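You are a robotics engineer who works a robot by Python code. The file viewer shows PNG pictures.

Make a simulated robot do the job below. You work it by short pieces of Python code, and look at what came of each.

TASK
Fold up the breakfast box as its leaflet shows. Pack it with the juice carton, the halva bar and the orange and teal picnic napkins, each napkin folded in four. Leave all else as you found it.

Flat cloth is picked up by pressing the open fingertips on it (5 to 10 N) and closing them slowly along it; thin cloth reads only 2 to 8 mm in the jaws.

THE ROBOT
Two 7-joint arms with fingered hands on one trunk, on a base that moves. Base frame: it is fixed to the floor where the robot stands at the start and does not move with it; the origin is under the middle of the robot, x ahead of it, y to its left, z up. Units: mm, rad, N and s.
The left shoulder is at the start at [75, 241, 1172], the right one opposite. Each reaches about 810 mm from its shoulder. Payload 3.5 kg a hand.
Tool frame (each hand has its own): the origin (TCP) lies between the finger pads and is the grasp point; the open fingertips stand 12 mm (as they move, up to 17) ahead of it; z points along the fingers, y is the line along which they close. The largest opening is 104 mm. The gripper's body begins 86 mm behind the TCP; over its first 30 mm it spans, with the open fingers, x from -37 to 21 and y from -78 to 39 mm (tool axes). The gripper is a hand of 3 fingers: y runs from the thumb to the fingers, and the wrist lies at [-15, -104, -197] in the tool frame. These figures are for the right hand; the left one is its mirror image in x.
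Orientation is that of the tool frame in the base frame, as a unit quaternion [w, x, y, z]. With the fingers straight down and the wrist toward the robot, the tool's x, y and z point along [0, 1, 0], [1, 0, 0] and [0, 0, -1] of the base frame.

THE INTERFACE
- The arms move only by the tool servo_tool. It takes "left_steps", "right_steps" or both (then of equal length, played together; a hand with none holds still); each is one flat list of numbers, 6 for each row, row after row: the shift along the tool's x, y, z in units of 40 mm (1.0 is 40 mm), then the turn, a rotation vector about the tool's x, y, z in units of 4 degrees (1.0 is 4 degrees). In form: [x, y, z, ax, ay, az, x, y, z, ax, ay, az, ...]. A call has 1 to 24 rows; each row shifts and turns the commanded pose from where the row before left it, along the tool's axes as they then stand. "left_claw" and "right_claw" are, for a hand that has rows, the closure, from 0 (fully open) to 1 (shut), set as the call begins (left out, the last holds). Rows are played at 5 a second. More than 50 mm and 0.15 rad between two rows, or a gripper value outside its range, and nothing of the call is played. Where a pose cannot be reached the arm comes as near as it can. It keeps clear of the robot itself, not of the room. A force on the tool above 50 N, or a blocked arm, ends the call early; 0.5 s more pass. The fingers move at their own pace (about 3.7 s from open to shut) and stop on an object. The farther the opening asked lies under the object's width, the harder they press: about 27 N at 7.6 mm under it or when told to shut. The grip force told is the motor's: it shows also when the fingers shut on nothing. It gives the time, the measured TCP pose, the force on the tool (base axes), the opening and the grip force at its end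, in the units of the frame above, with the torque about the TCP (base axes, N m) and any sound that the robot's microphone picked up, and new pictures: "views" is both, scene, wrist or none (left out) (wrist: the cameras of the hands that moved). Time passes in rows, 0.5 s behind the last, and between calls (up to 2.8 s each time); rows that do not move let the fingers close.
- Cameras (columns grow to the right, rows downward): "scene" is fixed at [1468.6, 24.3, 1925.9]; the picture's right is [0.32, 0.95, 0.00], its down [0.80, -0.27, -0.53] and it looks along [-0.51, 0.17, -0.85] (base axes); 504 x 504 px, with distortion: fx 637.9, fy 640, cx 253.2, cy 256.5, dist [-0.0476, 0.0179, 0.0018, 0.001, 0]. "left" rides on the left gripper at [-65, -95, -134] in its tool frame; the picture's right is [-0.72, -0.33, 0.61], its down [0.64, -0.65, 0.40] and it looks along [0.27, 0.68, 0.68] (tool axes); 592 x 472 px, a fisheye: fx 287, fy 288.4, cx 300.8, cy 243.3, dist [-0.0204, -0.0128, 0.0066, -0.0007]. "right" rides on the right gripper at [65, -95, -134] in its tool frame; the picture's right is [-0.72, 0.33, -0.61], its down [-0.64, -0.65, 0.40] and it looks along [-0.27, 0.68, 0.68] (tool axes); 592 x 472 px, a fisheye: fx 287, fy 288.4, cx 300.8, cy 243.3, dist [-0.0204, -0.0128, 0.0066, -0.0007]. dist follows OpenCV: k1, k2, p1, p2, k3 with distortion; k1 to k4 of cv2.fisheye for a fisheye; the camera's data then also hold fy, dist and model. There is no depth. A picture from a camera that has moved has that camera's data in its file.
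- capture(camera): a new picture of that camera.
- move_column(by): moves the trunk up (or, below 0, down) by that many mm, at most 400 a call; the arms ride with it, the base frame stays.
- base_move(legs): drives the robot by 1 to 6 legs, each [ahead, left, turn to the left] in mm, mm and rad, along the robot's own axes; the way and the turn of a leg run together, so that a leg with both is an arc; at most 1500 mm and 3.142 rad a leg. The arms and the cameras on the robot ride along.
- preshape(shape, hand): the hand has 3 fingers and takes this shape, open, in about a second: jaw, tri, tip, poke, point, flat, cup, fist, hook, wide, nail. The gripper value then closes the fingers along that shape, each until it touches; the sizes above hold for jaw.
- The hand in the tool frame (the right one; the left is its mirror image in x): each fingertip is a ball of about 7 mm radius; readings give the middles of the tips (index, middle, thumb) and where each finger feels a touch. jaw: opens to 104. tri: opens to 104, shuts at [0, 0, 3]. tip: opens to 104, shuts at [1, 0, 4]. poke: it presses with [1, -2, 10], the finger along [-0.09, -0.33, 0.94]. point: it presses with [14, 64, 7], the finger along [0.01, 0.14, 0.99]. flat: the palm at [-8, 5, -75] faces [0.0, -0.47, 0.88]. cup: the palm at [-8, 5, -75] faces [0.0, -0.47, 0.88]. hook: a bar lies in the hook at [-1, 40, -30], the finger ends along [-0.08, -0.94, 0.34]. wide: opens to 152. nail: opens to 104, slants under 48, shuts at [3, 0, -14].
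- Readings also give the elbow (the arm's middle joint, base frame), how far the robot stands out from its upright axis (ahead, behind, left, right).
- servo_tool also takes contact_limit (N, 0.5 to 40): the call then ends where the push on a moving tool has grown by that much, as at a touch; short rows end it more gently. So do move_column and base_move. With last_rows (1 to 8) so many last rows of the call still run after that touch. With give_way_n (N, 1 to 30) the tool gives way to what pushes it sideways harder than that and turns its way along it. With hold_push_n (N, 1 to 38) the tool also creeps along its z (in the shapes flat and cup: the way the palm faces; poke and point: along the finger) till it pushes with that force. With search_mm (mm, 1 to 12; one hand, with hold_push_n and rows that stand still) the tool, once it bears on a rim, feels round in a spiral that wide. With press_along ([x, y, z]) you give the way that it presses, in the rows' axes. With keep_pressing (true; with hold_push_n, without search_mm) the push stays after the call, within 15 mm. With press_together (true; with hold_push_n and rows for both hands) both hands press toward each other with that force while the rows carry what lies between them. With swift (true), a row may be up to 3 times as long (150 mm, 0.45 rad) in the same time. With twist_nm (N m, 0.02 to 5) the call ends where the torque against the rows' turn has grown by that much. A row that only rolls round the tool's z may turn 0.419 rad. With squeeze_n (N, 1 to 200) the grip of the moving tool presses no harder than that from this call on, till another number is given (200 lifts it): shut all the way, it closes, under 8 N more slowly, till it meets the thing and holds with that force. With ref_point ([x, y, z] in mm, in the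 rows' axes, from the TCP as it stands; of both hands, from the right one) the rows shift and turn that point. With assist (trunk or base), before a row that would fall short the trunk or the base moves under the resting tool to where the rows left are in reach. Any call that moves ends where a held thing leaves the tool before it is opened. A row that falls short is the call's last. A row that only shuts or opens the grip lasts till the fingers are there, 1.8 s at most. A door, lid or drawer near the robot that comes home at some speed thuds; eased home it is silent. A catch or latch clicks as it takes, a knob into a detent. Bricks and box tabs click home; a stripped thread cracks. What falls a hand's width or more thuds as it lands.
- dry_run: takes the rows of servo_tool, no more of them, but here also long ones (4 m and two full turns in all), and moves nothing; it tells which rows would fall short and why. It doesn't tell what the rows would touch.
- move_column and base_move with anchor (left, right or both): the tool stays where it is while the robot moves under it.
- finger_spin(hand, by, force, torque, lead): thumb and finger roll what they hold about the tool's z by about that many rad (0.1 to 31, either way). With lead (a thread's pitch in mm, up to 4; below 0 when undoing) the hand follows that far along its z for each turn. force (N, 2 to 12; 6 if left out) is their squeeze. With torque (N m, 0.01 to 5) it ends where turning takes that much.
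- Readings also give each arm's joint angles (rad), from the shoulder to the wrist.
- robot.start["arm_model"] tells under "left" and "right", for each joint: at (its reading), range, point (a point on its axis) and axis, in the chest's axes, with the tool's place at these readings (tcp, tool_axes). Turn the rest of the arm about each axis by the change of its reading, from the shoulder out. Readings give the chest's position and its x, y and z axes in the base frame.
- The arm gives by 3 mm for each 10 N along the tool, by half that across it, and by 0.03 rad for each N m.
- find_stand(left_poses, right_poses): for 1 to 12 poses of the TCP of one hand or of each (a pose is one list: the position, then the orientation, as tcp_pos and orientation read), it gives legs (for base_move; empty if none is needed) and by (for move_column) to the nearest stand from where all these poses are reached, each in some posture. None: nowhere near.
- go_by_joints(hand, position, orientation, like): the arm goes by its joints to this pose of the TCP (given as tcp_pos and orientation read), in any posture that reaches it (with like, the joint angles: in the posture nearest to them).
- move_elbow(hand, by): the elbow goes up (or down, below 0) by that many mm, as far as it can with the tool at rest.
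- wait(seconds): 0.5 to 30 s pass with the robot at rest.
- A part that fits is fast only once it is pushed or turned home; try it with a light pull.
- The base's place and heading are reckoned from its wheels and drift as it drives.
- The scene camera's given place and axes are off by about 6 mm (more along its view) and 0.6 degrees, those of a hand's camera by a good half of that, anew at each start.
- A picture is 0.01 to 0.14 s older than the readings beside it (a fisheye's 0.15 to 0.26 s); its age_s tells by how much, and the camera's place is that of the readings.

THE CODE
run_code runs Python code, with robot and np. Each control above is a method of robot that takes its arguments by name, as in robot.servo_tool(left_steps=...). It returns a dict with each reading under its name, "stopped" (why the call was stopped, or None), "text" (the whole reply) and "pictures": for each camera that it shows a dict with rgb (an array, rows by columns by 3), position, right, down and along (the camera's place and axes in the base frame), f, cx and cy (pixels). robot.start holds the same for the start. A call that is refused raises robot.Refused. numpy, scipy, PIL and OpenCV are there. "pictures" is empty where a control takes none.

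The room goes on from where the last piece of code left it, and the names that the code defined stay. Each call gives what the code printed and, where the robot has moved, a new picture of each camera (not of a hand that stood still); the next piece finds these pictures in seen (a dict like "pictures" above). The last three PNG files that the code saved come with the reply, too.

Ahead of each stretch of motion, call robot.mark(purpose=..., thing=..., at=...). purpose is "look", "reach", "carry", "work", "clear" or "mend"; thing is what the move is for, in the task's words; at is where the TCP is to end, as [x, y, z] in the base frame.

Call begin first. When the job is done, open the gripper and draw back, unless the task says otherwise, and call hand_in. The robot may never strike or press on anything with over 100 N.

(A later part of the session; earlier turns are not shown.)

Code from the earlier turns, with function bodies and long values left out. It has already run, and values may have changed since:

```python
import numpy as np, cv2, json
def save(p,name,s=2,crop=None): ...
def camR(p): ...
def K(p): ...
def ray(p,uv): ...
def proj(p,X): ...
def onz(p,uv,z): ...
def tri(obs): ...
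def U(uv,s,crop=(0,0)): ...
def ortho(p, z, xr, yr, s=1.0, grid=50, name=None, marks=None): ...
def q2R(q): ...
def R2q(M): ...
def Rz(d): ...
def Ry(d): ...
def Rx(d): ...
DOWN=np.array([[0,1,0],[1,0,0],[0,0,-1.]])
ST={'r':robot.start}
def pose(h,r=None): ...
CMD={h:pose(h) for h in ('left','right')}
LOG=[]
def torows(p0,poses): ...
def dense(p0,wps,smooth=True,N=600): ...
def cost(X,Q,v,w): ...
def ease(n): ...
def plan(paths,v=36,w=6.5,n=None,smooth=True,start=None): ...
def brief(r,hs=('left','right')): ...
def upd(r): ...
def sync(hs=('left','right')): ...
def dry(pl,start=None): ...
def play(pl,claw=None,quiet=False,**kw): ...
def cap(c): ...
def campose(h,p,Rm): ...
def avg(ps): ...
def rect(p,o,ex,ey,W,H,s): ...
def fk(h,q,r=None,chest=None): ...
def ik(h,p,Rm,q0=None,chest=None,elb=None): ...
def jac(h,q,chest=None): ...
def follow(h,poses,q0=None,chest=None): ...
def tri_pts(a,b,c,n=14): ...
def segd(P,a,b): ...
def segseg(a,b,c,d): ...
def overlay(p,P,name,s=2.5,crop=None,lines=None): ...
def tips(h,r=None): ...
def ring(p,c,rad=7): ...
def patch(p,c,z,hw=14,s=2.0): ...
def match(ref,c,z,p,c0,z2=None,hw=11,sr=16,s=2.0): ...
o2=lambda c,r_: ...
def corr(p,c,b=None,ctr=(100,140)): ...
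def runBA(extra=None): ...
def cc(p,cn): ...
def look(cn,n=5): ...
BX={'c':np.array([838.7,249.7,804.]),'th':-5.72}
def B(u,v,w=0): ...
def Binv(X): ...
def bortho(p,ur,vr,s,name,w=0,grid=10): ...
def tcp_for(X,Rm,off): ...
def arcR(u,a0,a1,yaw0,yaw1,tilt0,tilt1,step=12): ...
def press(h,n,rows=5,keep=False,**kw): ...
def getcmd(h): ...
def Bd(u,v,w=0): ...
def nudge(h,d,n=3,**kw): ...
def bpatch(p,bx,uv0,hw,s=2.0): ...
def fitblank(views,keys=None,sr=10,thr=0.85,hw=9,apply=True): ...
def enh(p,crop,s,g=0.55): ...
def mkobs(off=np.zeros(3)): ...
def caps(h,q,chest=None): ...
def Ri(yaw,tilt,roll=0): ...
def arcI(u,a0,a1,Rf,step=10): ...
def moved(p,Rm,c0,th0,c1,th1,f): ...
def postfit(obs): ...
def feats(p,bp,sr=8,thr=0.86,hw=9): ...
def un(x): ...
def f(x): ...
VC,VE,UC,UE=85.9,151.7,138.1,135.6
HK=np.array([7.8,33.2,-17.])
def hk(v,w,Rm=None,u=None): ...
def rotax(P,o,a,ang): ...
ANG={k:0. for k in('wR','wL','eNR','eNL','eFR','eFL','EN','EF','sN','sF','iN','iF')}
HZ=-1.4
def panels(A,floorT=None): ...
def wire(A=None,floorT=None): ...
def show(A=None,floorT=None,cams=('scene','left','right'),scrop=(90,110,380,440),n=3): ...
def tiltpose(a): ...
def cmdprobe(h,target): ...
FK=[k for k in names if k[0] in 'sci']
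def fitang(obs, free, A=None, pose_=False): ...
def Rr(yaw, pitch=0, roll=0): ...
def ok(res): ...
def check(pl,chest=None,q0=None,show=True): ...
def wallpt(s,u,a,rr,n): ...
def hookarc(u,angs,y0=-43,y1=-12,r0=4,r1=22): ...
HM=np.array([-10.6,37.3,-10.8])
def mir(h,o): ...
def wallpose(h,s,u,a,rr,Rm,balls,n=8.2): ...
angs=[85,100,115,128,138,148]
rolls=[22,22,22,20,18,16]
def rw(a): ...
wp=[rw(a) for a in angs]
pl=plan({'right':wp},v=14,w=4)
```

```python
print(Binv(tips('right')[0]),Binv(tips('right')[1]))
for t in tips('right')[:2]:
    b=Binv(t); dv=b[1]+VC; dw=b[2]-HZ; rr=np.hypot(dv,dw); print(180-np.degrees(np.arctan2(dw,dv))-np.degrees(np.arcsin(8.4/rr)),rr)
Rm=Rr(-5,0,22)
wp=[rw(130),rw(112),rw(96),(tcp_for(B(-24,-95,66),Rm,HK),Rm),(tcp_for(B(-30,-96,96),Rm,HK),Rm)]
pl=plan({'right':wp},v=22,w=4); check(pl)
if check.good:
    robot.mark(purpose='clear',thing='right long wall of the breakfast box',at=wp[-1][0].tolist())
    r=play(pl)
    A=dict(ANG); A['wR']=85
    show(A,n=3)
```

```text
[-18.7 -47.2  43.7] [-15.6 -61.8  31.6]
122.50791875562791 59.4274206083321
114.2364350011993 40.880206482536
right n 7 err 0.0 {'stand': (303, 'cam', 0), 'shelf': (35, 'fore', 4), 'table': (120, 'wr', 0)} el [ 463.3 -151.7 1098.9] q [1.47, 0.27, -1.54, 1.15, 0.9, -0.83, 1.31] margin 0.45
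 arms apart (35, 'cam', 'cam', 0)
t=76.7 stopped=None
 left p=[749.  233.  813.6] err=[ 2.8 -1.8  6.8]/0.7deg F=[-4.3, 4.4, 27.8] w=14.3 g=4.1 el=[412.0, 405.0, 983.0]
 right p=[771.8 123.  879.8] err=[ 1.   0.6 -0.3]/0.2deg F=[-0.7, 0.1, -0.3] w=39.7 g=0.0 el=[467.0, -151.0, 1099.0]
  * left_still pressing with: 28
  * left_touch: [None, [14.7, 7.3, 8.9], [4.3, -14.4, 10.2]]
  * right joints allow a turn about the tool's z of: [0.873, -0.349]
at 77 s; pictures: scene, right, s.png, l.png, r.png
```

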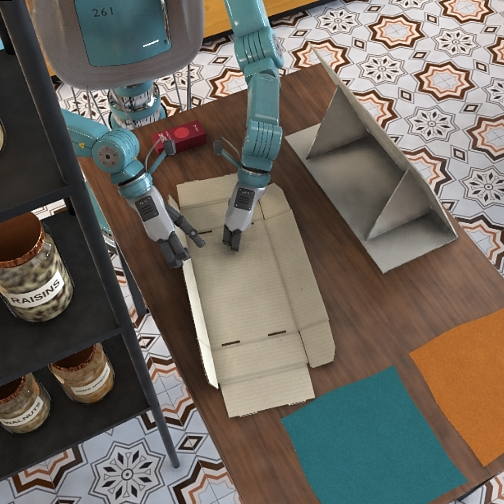

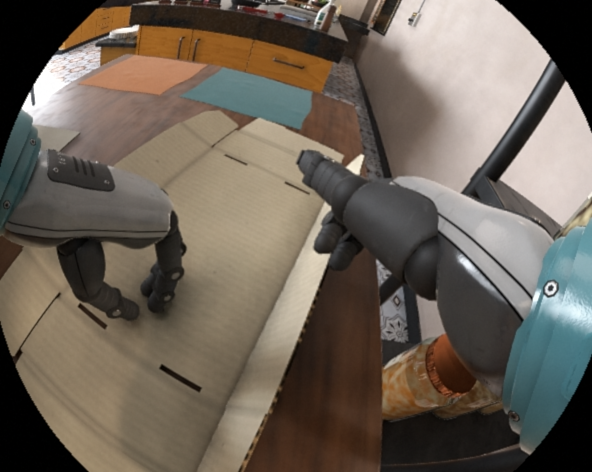

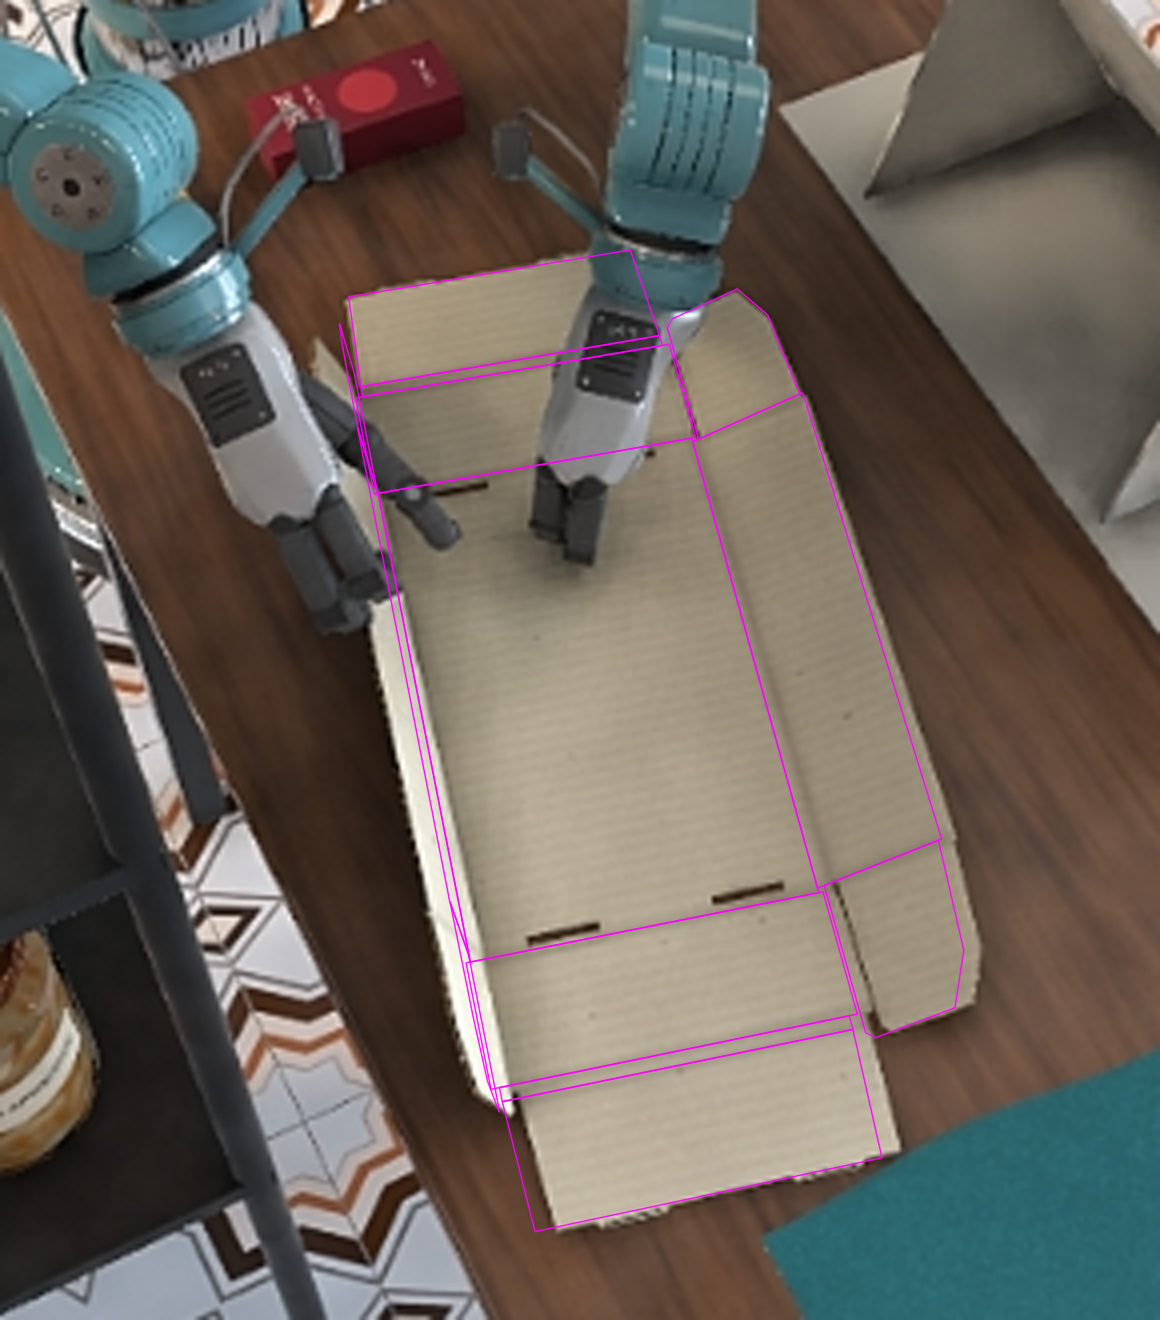

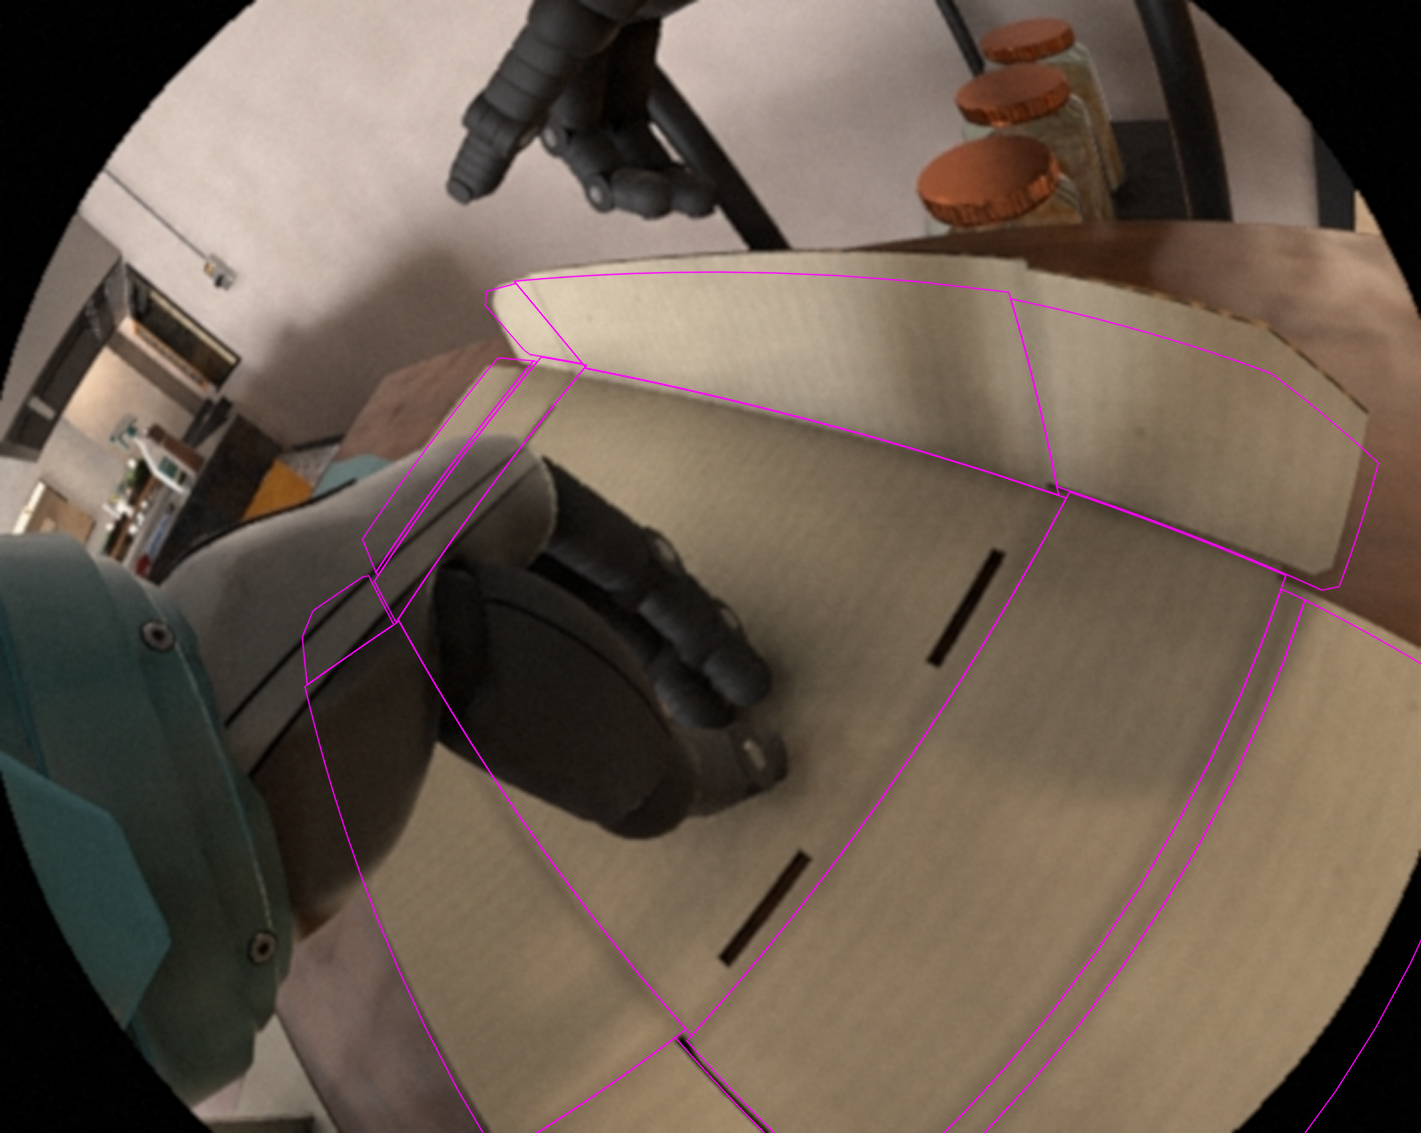

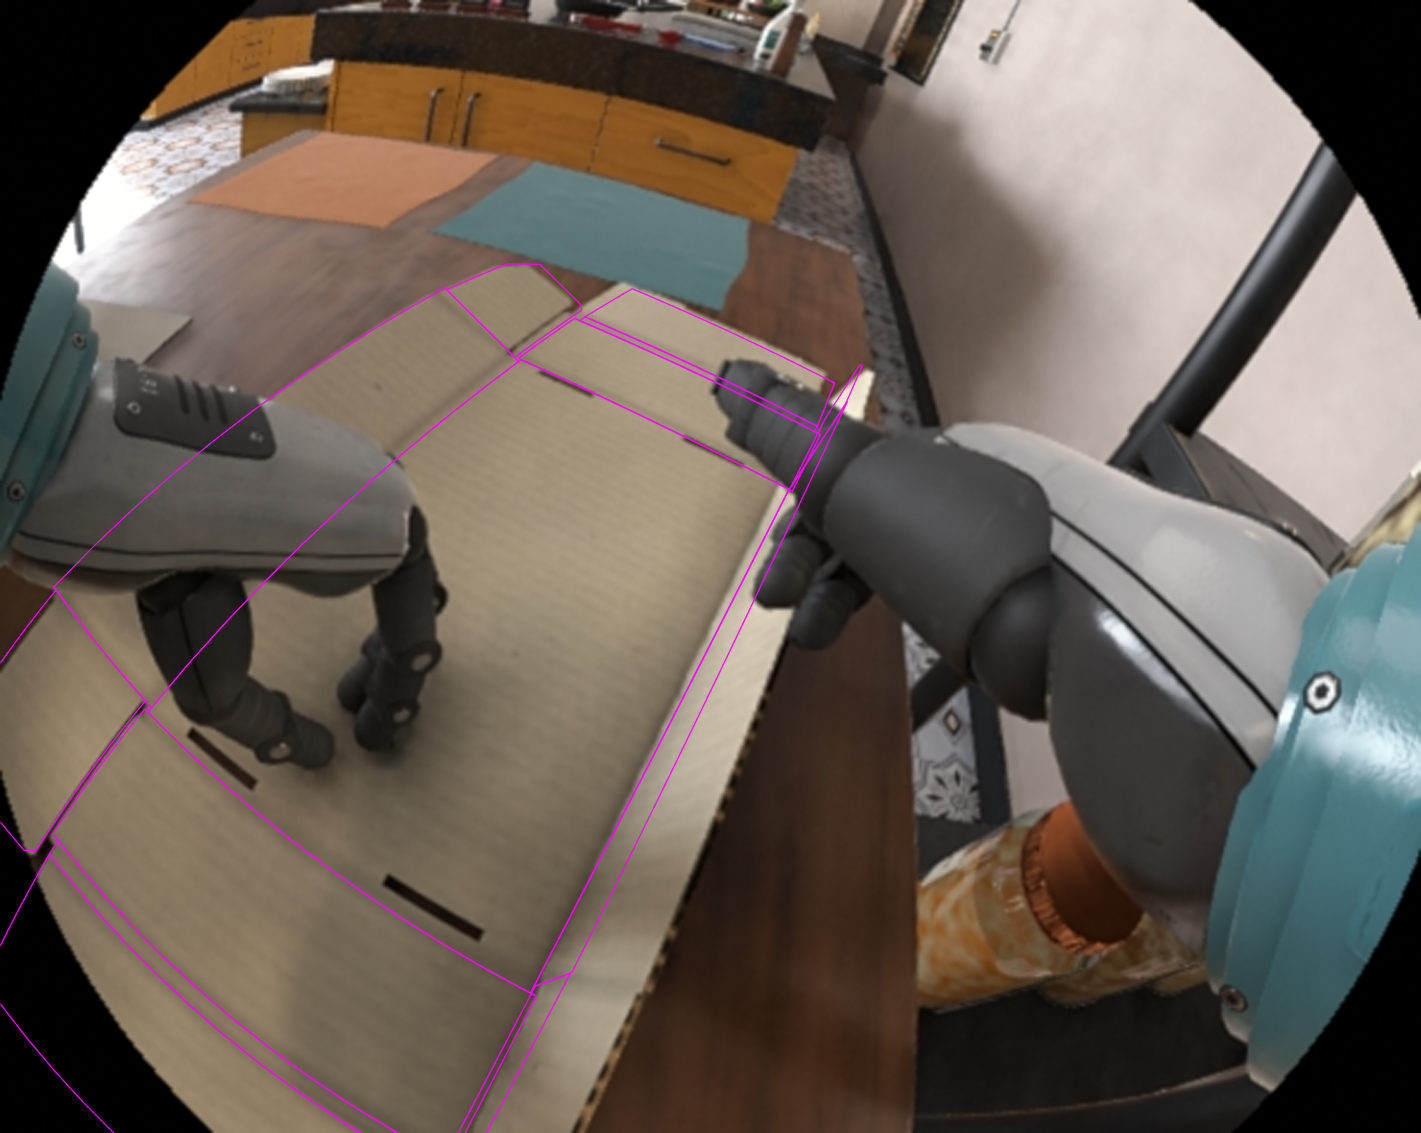

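```python
pS=look('scene',4); pL=look('left',4); pR=look('right',4)
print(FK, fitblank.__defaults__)
try:
    fitblank([pS,pL,pR])
except Exception as e:
    print('err',repr(e))
print(BX)
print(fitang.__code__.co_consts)
import dis
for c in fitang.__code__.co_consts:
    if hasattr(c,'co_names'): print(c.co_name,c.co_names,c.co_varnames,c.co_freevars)
print({k:v.shape for k,v in panels(ANG).items()})
print(panels(ANG)['eNR'])
```

```text
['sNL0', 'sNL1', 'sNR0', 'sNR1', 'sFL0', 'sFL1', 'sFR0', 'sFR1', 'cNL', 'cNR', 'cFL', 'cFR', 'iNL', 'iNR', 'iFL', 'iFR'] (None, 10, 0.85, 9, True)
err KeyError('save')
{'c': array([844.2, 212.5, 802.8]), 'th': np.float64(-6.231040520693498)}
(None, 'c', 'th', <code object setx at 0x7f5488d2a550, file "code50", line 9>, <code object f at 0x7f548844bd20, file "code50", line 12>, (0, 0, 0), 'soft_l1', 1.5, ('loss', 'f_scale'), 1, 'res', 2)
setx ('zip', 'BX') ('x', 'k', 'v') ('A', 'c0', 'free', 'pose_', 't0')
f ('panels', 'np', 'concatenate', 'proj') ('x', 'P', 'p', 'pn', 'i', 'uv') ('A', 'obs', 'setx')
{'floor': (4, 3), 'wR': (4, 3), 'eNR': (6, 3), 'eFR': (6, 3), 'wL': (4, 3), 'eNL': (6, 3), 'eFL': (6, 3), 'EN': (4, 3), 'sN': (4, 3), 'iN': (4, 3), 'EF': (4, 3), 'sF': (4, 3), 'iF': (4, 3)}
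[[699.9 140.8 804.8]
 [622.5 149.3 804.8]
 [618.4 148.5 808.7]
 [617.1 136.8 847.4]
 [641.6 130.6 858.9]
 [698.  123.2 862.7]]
at 77 s; pictures: none, as the robot has not moved
```

```python
names=list(FK)
fitblank([pS,pL,pR],keys=FK)
print(BX)
P=panels(ANG)
print(P['wR'])
obs=[(pL,'wR',3,U((1026,260),2.4)),(pL,'eNR',3,U((1367,412),2.4)),(pL,'eNR',4,U((1268,323),2.4)),(pL,'eNR',2,U((1336,570),2.4))]
overlay(pL,wire(ANG),'l.png',4,crop=(380,60,592,280))
overlay(pS,wire(ANG),'s.png',7,crop=(160,170,250,400))
```

```text
fit n=26 [846.07, 215.05, -5.0] med res 0.41
{'c': array([846.1, 215.1, 802.8]), 'th': np.float64(-4.995554513401338)}
[[703.5 141.3 801.4]
 [973.7 117.7 801.4]
 [972.   98.5 864.3]
 [701.8 122.1 864.3]]
Traceback (most recent call last):
  File "code64", line 8, in <module>
    overlay(pL,wire(ANG),'l.png',4,crop=(380,60,592,280))
    ~~~~~~~^^^^^^^^^^^^^^^^^^^^^^^^^^^^^^^^^^^^^^^^^^^^^^
  File "code15", line 8, in overlay
    for u in f(P): cv2.circle(im,(int(round(u[0])),int(round(u[1]))),2,(0,255,0),-1)
             ~^^^
  File "code15", line 6, in <lambda>
    f=lambda X:((proj(p,X)-np.array(c[:2])+0.5)*s-0.5)
                 ~~~~^^^^^
  File "code2", line 22, in proj
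    X=np.array(X,float).reshape(-1,3)
      ~~~~~~~~^^^^^^^^^
ValueError: setting an array element with a sequence. The requested array has an inhomogeneous shape after 1 dimensions. The detected shape was (13,) + inhomogeneous part.
at 77 s; pictures: none, as the robot has not moved
```

```python
def ov(p,name,s,crop=None,A=None,P=None):
    overlay(p,np.zeros((0,3)) if P is None else P,name,s,crop,lines=wire(A or ANG))
try:
    ov(pL,'l.png',5,(380,70,592,270))
except Exception as e:
    print(repr(e))
    def ov(p,name,s,crop=None,A=None,P=None):
        overlay(p,[B(0,0,0)] if P is None else P,name,s,crop,lines=wire(A or ANG))
    ov(pL,'l.png',5,(380,70,592,270))
ov(pS,'s.png',6,(160,170,350,420))
```

```text
at 77 s; pictures: l.png, s.png
```

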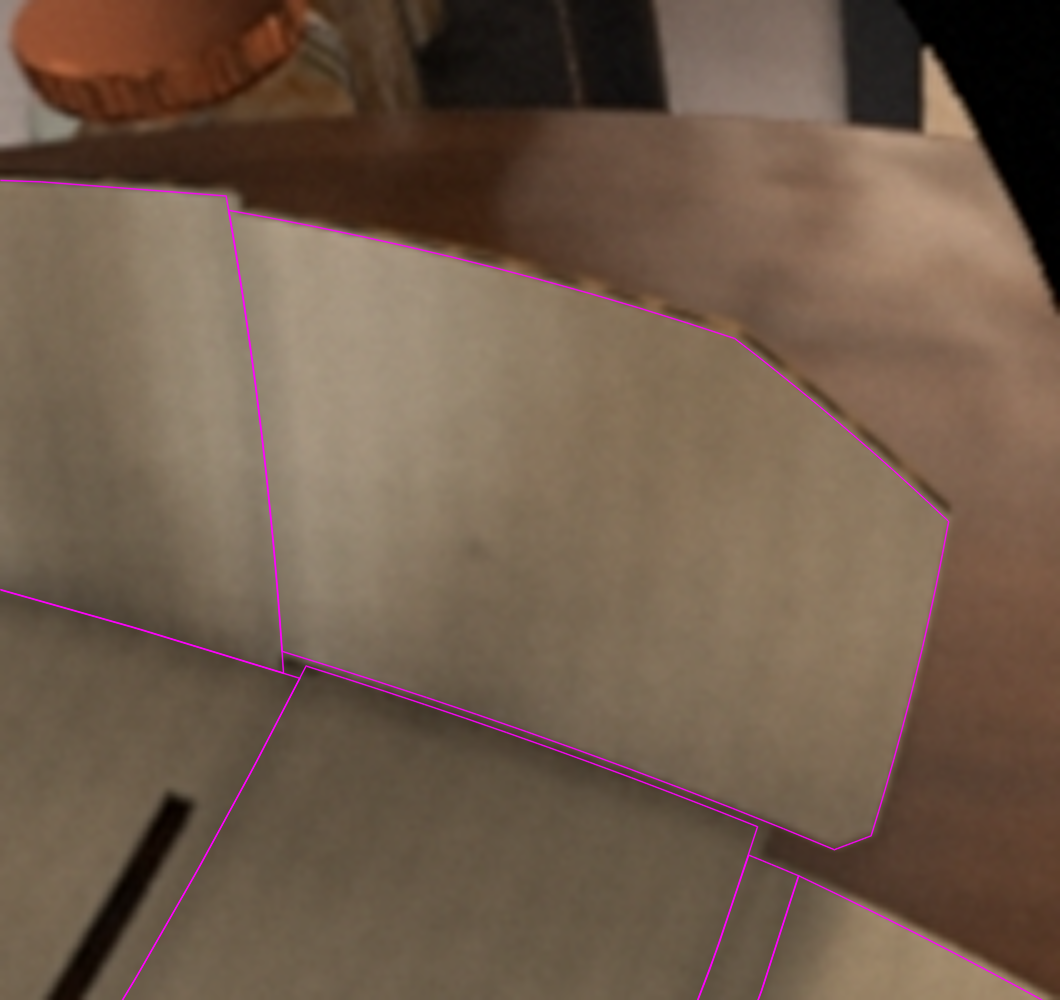

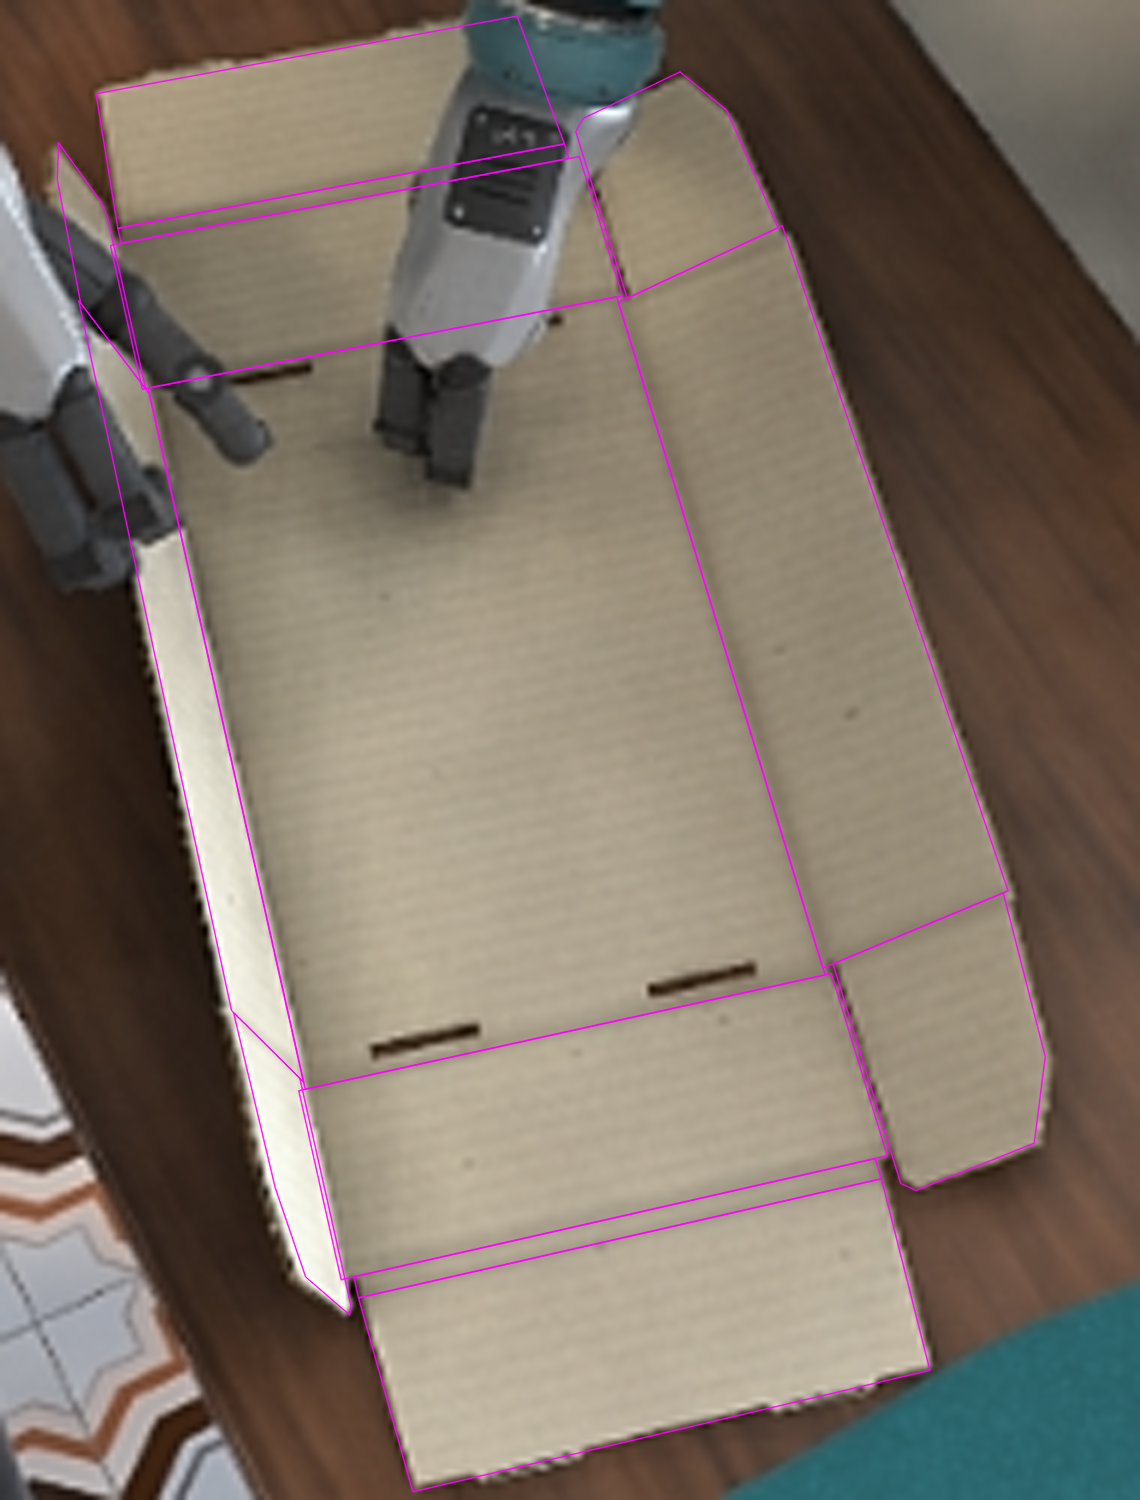

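```python
ANG['wR']=73.0
r0=ST['r']
qL=np.array(r0['left_joint angles']); qR=np.array(r0['right_joint angles'])
print(qL,qR)
print({h:[np.round(j['range'],2).tolist() for j in robot.start['arm_model'][h]['joints']] if 'joints' in robot.start['arm_model'][h] else robot.start['arm_model'][h].keys() for h in ('left','right')})
getcmd('left')
th=BX['th']
def Rw(yaw,tilt,roll=0):
    # yaw about z first, then tilt tips ahead (about box v), then roll about box u
    return Rz(th)@Rx(roll)@Ry(-tilt)@Rz(yaw)@DOWN
print(Rw(0,30)[:,2], Rr(0,30)[:,2], Rw(0,0,20)[:,2], Rr(0,0,20)[:,2])
for yaw,roll in [(-90,0),(90,-17),(90,0)]:
  for tilt in (15,30,45):
    for u in (-40,0):
        Rm=Rw(yaw,tilt,roll); p=B(u,VC+(13 if roll else 0),48)
        pl=plan({'left':[(p+[0,0,50],Rm),(p,Rm)]})
        print('L',yaw,roll,tilt,u,end=' '); check(pl)
```

```text
[ 1.   0.1 -0.5  1.   0.6 -1.1 -0.2] [ 1.5  0.3 -1.5  1.2  0.9 -0.8  1.3]
{'left': dict_keys(['at', 'range', 'point', 'axis', 'slides', 'tcp', 'tool_axes']), 'right': dict_keys(['at', 'range', 'point', 'axis', 'slides', 'tcp', 'tool_axes'])}
[ 0.5 -0.  -0.9] [ 0.5  0.  -0.9] [ 0.   0.3 -0.9] [ 0.   0.3 -0.9]
L -90 0 15 -40 left n 14 err 21.3 {'stand': (31, 'fore', 5), 'shelf': (247, 'fing', 3), 'table': (109, 'wr', 0)} el [ 465.8  406.7 1092.2] q [1.38, 0.13, -0.63, 0.33, 1.3, -1.21, -1.81] margin 0.30
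 arms apart (96, 'fing', 'fing', 4)
L -90 0 15 0 left n 14 err 41.3 {'stand': (43, 'fore', 4), 'shelf': (244, 'fing', 4), 'table': (109, 'wr', 0)} el [ 468.3  399.4 1099.9] q [1.42, 0.12, -0.86, 0.3, 1.48, -1.07, -1.78] margin 0.24
 arms apart (93, 'fing', 'fing', 4)
L -90 0 30 -40 left n 15 err 0.0 {'stand': (7, 'fore', 10), 'shelf': (246, 'fing', 3), 'table': (109, 'wr', 0)} el [ 463.7  407.1 1085.2] q [1.34, 0.12, -0.47, 0.3, 1.25, -1.13, -2.04] margin 0.27
 arms apart (95, 'fing', 'fing', 4)
L -90 0 30 0 left n 15 err 21.6 {'stand': (27, 'fore', 14), 'shelf': (243, 'fing', 4), 'table': (109, 'wr', 0)} el [ 461.4  409.  1078.4] q [1.33, 0.14, -0.62, 0.37, 1.36, -1.0, -1.99] margin 0.09
 arms apart (92, 'fing', 'fing', 5)
L -90 0 45 -40 left n 16 err 0.0 {'stand': (-6, 'fore', 12), 'shelf': (246, 'fing', 4), 'table': (79, 'cam', 15)} el [ 417.3  456.3 1006.6] q [1.04, 0.29, -0.52, 0.88, 1.31, -0.95, -1.97] margin 0.52
 arms apart (95, 'fing', 'fing', 4)
L -90 0 45 0 left n 16 err 5.9 {'stand': (8, 'fore', 12), 'shelf': (243, 'fing', 4), 'table': (79, 'cam', 15)} el [ 459.3  404.8 1071.3] q [1.29, 0.11, -0.43, 0.3, 1.38, -0.93, -2.32] margin 0.17
 arms apart (91, 'fing', 'fing', 5)
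L 90 -17 15 -40 left n 22 err 7.0 {'stand': (78, 'fore', 3), 'shelf': (246, 'cam', 9), 'table': (107, 'wr', 0)} el [ 460.7  334.9 1085.6] q [1.33, -0.14, -0.2, 0.4, -0.25, -1.39, 1.85] margin 0.06
 arms apart (33, 'cam', 'cam', 7)
L 90 -17 15 0 left n 22 err 25.5 {'stand': (77, 'fore', 2), 'shelf': (246, 'cam', 8), 'table': (107, 'wr', 0)} el [ 465.   335.4 1100.8] q [1.39, -0.14, -0.25, 0.28, -0.21, -1.23, 1.88] margin 0.25
 arms apart (35, 'cam', 'cam', 7)
L 90 -17 30 -40 left n 22 err 0.0 {'stand': (78, 'fore', 2), 'shelf': (254, 'hand', 0), 'table': (106, 'wr', 0)} el [ 425.9  329.8 1012.1] q [1.06, -0.17, -0.11, 0.85, -0.45, -1.38, 1.93] margin 0.23
 arms apart (42, 'cam', 'cam', 8)
L 90 -17 30 0 left n 22 err 6.2 {'stand': (77, 'fore', 2), 'shelf': (253, 'hand', 0), 'table': (106, 'wr', 0)} el [ 457.   329.6 1077. ] q [1.3, -0.17, -0.13, 0.37, -0.41, -1.15, 2.04] margin 0.15
 arms apart (43, 'cam', 'cam', 7)
L 90 -17 45 -40 left n 23 err 0.0 {'stand': (77, 'fore', 2), 'shelf': (254, 'hand', 0), 'table': (83, 'up', 11)} el [385.1 306.9 968.6] q [0.85, -0.26, 0.0, 1.09, -0.68, -1.19, 2.02] margin 0.13
 arms apart (54, 'cam', 'cam', 11)
L 90 -17 45 0 left n 23 err 0.0 {'stand': (77, 'fore', 2), 'shelf': (254, 'hand', 0), 'table': (98, 'up', 9)} el [ 425.   316.4 1015.8] q [1.06, -0.22, -0.0, 0.71, -0.68, -1.07, 2.16] margin 0.16
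 arms apart (53, 'cam', 'cam', 9)
L 90 0 15 -40 left n 21 err 12.1 {'stand': (80, 'fore', 0), 'shelf': (212, 'cam', 10), 'table': (107, 'wr', 0)} el [ 454.7  298.1 1095. ] q [1.36, -0.27, -0.24, 0.25, -0.56, -1.37, 1.98] margin 0.13
 arms apart (5, 'cam', 'cam', 9)
L 90 0 15 0 left n 21 err 32.4 {'stand': (80, 'fore', 0), 'shelf': (208, 'cam', 12), 'table': (107, 'wr', 0)} el [ 455.6  306.4 1089.6] q [1.34, -0.23, -0.29, 0.3, -0.5, -1.28, 1.97] margin 0.17
 arms apart (12, 'cam', 'cam', 8)
L 90 0 30 -40 left n 22 err 0.0 {'stand': (80, 'fore', 0), 'shelf': (217, 'fore', 19), 'table': (96, 'up', 8)} el [ 429.1  300.2 1030.9] q [1.12, -0.26, -0.21, 0.62, -0.74, -1.36, 2.06] margin 0.14
 arms apart (4, 'fore', 'cam', 20)
L 90 0 30 0 left n 22 err 15.1 {'stand': (80, 'fore', 1), 'shelf': (222, 'fore', 18), 'table': (106, 'wr', 0)} el [ 445.9  303.  1064.5] q [1.25, -0.25, -0.22, 0.39, -0.7, -1.2, 2.14] margin 0.08
 arms apart (16, 'cam', 'cam', 9)
L 90 0 45 -40 left n 22 err 0.0 {'stand': (79, 'fore', 0), 'shelf': (221, 'fore', 19), 'table': (75, 'up', 10)} el [385.9 289.3 976.9] q [0.88, -0.31, -0.09, 0.92, -1.01, -1.17, 2.15] margin 0.07
 arms apart (10, 'fore', 'cam', 19)
L 90 0 45 0 left n 22 err 0.0 {'stand': (79, 'fore', 0), 'shelf': (216, 'fore', 21), 'table': (89, 'up', 9)} el [ 439.1  294.2 1054.8] q [1.2, -0.29, -0.11, 0.32, -1.02, -1.04, 2.44] margin 0.10
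 arms apart (5, 'fore', 'cam', 19)
at 77 s; pictures: scene
```

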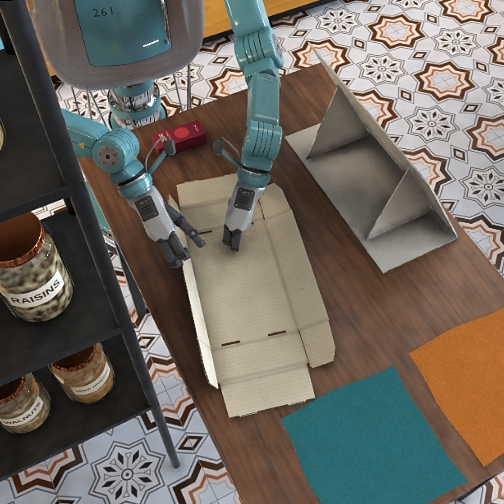

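```python
def Rb(yaw,pitch=0,roll=0):
    # orientation relative to the box frame
    return Rz(BX['th'])@Rr(yaw,pitch,roll)
HKl=mir('left',HK); HMl=mir('left',HM)
def lw(a,u=-40):
    f_=np.clip((a-28)/80,0,1)
    Rm=Rb(37+(0-37)*f_,0,-4+(-23+4)*f_)
    rr=np.interp(a,(22,35,50,80,120,135),(60,57.5,56,54,54,57))
    return (wallpose('left',1,u,a,rr,Rm,[HKl,HMl] if a>60 else [HKl]),Rm)
R0=lw(24)[1]
print(lw(24)[0], Binv(lw(24)[0]+R0@HKl))
Lup=(tcp_for(B(-40,166,62),R0,HKl),R0)
RH=Rb(42,0,14); pRH=B(-88,-20,13.5)
A_=plan({'left':[(CMD['left'][0]+[0,3,45],None),(B(-80,95,75),None),Lup],'right':[(B(-70,-75,108),Rb(18,0,18))]})
check(A_)
def endq(h,pl,q0=None):
    res=follow(h,pl[h],q0)
    return res
print(type(endq('left',A_)), A_.keys(), len(A_['left']))
res=endq('left',A_); print(type(res[0]),len(res), res[-1])
```

```text
[787.1 349.7 800.7] [-40.  143.7  15.4]
left n 16 err 0.0 {'stand': (-4, 'fore', 5), 'shelf': (246, 'fing', 1), 'table': (116, 'wr', 0)} el [419.2 414.4 996.6] q [1.01, 0.14, -0.44, 1.07, -0.02, -1.36, 0.88] margin 0.52
right n 16 err 0.0 {'stand': (336, 'cam', 13), 'shelf': (28, 'fore', 14), 'table': (175, 'wr', 0)} el [ 471.7 -129.8 1119.5] q [1.54, 0.2, -1.51, 1.0, 1.24, -0.8, 0.75] margin 0.60
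 arms apart (80, 'cam', 'cam', 1)
<class 'list'> dict_keys(['left', 'right']) 16
<class 'tuple'> 16 (array([ 1. ,  0.1, -0.4,  1.1, -0. , -1.4,  0.9]), np.float64(2.7847474288855413e-13), array([[ 174.7,  316.4, 1172.6],
       [ 174.6,  383.4, 1172.6],
       [ 242.5,  396.3, 1114.2],
       [ 419.2,  414.4,  996.6],
       [ 511.1,  397.3,  994.2],
       [ 685.2,  341. , 1042.9],
       [ 714.8,  356. ,  999.1]]))
at 77 s; pictures: none, as the robot has not moved
```

```python
def seq(pls):
    # check several plans in a row; returns all good
    q0={}; good=True
    for pl in pls:
        check(pl,q0=q0 if q0 else None); good&=bool(check.good)
        for h in pl: q0[h]=follow(h,pl[h],q0.get(h))[-1][0]
        for h in ('left','right'):
            if h not in q0: q0[h]=np.array(ST['r'][h+'_joint angles'])
    seq.good=good; seq.q=q0
def last(*pls):
    s=dict(CMD)
    for pl in pls:
        for h in pl: s[h]=pl[h][-1]
    return s
A_=plan({'left':[(B(-96,18,48),Rb(-12,0,-5)),(B(-85,80,66),Rb(22,0,-3)),Lup],'right':[(B(-70,-75,108),Rb(18,0,18))]})
s1=last(A_)
Ldn=(tcp_for(B(-40,160,18),R0,HKl),R0)
B_=plan({'left':[Ldn,lw(23)],'right':[(B(-84,-28,70),Rb(36,0,15)),(pRH+[0,0,1],RH)]},start=s1,n=14)
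s2=last(A_,B_)
C_=plan({'left':[lw(a) for a in (28,35,45,60,80,100,118,135)]},start=s2,v=13,w=4)
C2=dict(C_); C2['right']=[s2['right']]*len(C_['left'])
seq([A_,B_,C2])
```

```text
left n 12 err 0.0 {'stand': (57, 'fore', 11), 'shelf': (237, 'cam', 6), 'table': (116, 'wr', 0)} el [418.3 409.6 994.5] q [1.0, 0.12, -0.4, 1.07, -0.05, -1.36, 0.86] margin 0.49
right n 12 err 0.0 {'stand': (336, 'cam', 10), 'shelf': (28, 'fore', 10), 'table': (176, 'wr', 0)} el [ 471.8 -129.8 1119.6] q [1.54, 0.2, -1.51, 1.0, 1.24, -0.8, 0.75] margin 0.60
 arms apart (26, 'cam', 'cam', 6)
left n 14 err 0.0 {'stand': (58, 'fore', 0), 'shelf': (269, 'cam', 13), 'table': (108, 'wr', 13)} el [413.5 392.9 986.5] q [0.97, 0.07, -0.43, 0.95, -0.1, -1.24, 0.93] margin 0.47
right n 14 err 5.1 {'stand': (263, 'fing', 13), 'shelf': (29, 'fore', 0), 'table': (120, 'wr', 13)} el [ 450.5   -8.9 1082.5] q [1.38, -0.2, -1.32, 0.26, 1.62, -0.73, -0.33] margin 0.20
 arms apart (37, 'cam', 'hand', 13)
left n 15 err 0.0 {'stand': (39, 'fore', 10), 'shelf': (267, 'cam', 0), 'table': (112, 'wr', 0)} el [406.6 418.9 981. ] q [0.94, 0.15, -0.33, 1.02, 0.62, -1.06, 0.2] margin 0.47
right n 15 err 5.1 {'stand': (263, 'fing', 0), 'shelf': (78, 'fore', 14), 'table': (120, 'wr', 0)} el [ 450.7   -7.3 1084.5] q [1.41, -0.21, -1.53, 0.24, 1.85, -0.71, -0.35] margin 0.20
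 arms apart (37, 'cam', 'hand', 0)
at 77 s; pictures: none, as the robot has not moved
```

```python
RH=Rb(38,5,14); pRH=B(-100,-20,13.5)
A_=plan({'left':[(B(-96,18,48),Rb(-12,0,-5)),(B(-85,80,66),Rb(22,0,-3)),Lup],'right':[(B(-75,-75,108),Rb(18,2,18))]})
s1=last(A_)
B_=plan({'left':[Ldn,lw(23)],'right':[(B(-96,-28,70),Rb(33,4,15)),(pRH+[0,0,1],RH)]},start=s1,n=15)
s2=last(A_,B_)
C_=plan({'left':[lw(a) for a in (28,35,45,60,80,100,118,135)]},start=s2,v=13,w=4)
C2=dict(C_); C2['right']=[s2['right']]*len(C_['left'])
seq([A_,B_,C2])
if seq.good:
    robot.mark(purpose='reach',thing='left long wall and floor of the breakfast box',at=lw(23)[0].tolist())
    r=play(A_)
    upd(robot.preshape(shape='hook',hand='left')); r=upd(robot.preshape(shape='jaw',hand='right'))
    brief(r)
    pS=look('scene',3); pL=look('left',3); pR=look('right',3)
    fitblank([pS,pL,pR],keys=FK)
    show(cams=('scene','left'))
```

```text
left n 12 err 0.0 {'stand': (57, 'fore', 11), 'shelf': (237, 'cam', 6), 'table': (116, 'wr', 0)} el [418.3 409.6 994.5] q [1.0, 0.12, -0.4, 1.07, -0.05, -1.36, 0.86] margin 0.49
right n 12 err 0.0 {'stand': (334, 'cam', 10), 'shelf': (32, 'fore', 9), 'table': (176, 'wr', 0)} el [ 470.2 -141.  1119. ] q [1.54, 0.24, -1.53, 1.09, 1.16, -0.78, 0.86] margin 0.64
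 arms apart (24, 'cam', 'cam', 6)
left n 15 err 0.0 {'stand': (58, 'fore', 0), 'shelf': (269, 'cam', 14), 'table': (108, 'wr', 14)} el [413.5 392.9 986.5] q [0.97, 0.07, -0.43, 0.95, -0.1, -1.24, 0.93] margin 0.47
right n 15 err 0.0 {'stand': (268, 'fing', 14), 'shelf': (34, 'fore', 0), 'table': (114, 'wr', 14)} el [ 458.   -73.3 1066.5] q [1.36, 0.02, -1.5, 0.73, 1.4, -0.58, 0.18] margin 0.42
 arms apart (33, 'cam', 'hand', 12)
left n 15 err 0.0 {'stand': (39, 'fore', 10), 'shelf': (267, 'cam', 0), 'table': (112, 'wr', 0)} el [406.6 418.9 981. ] q [0.94, 0.15, -0.33, 1.02, 0.62, -1.06, 0.2] margin 0.47
right n 15 err 0.0 {'stand': (268, 'fing', 14), 'shelf': (68, 'fore', 0), 'table': (114, 'wr', 0)} el [ 458.   -73.3 1066.5] q [1.36, 0.02, -1.5, 0.73, 1.4, -0.58, 0.18] margin 0.42
 arms apart (34, 'cam', 'hand', 0)
t=77.7 stopped=stopped in row 3 (left hand): the held thing left the tool; the commanded pose is now the measured one
 left p=[751.5 240.8 847.9] err=[ -37.5 -131.1    0.6]/50.2deg F=[-0.1, 0.2, -0.2] w=12.4 g=0.1 el=[411.0, 413.0, 983.0]
 right p=[772.3 127.9 884. ] err=[  7.5 -19.  -26.8]/14.4deg F=[-0.7, -0.1, -0.2] w=39.7 g=0.1 el=[468.0, -150.0, 1106.0]
  * left joints allow a turn about the tool's z of: [0.873, -1.047]
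  * right joints allow a turn about the tool's z of: [1.047, -0.349]
  * stopped in row 3 (left hand): the held thing left the tool; the commanded pose is now the measured one
t=80.2 stopped=None
 left p=[751.4 240.5 848.2] err=[-0.1 -0.3  0.3]/0.2deg F=[-0.3, 0.3, -0.2] w=40.0 g=0.1 el=[411.0, 413.0, 983.0]
 right p=[772.5 127.7 884.1] err=[ 0.2 -0.2  0.1]/0.1deg F=[-0.6, 0.0, 0.1] w=94.2 g=0.0 el=[468.0, -151.0, 1106.0]
fit n=30 [845.76, 215.27, -5.01] med res 0.24
at 81 s; pictures: scene, right, left, s.png, l.png
```

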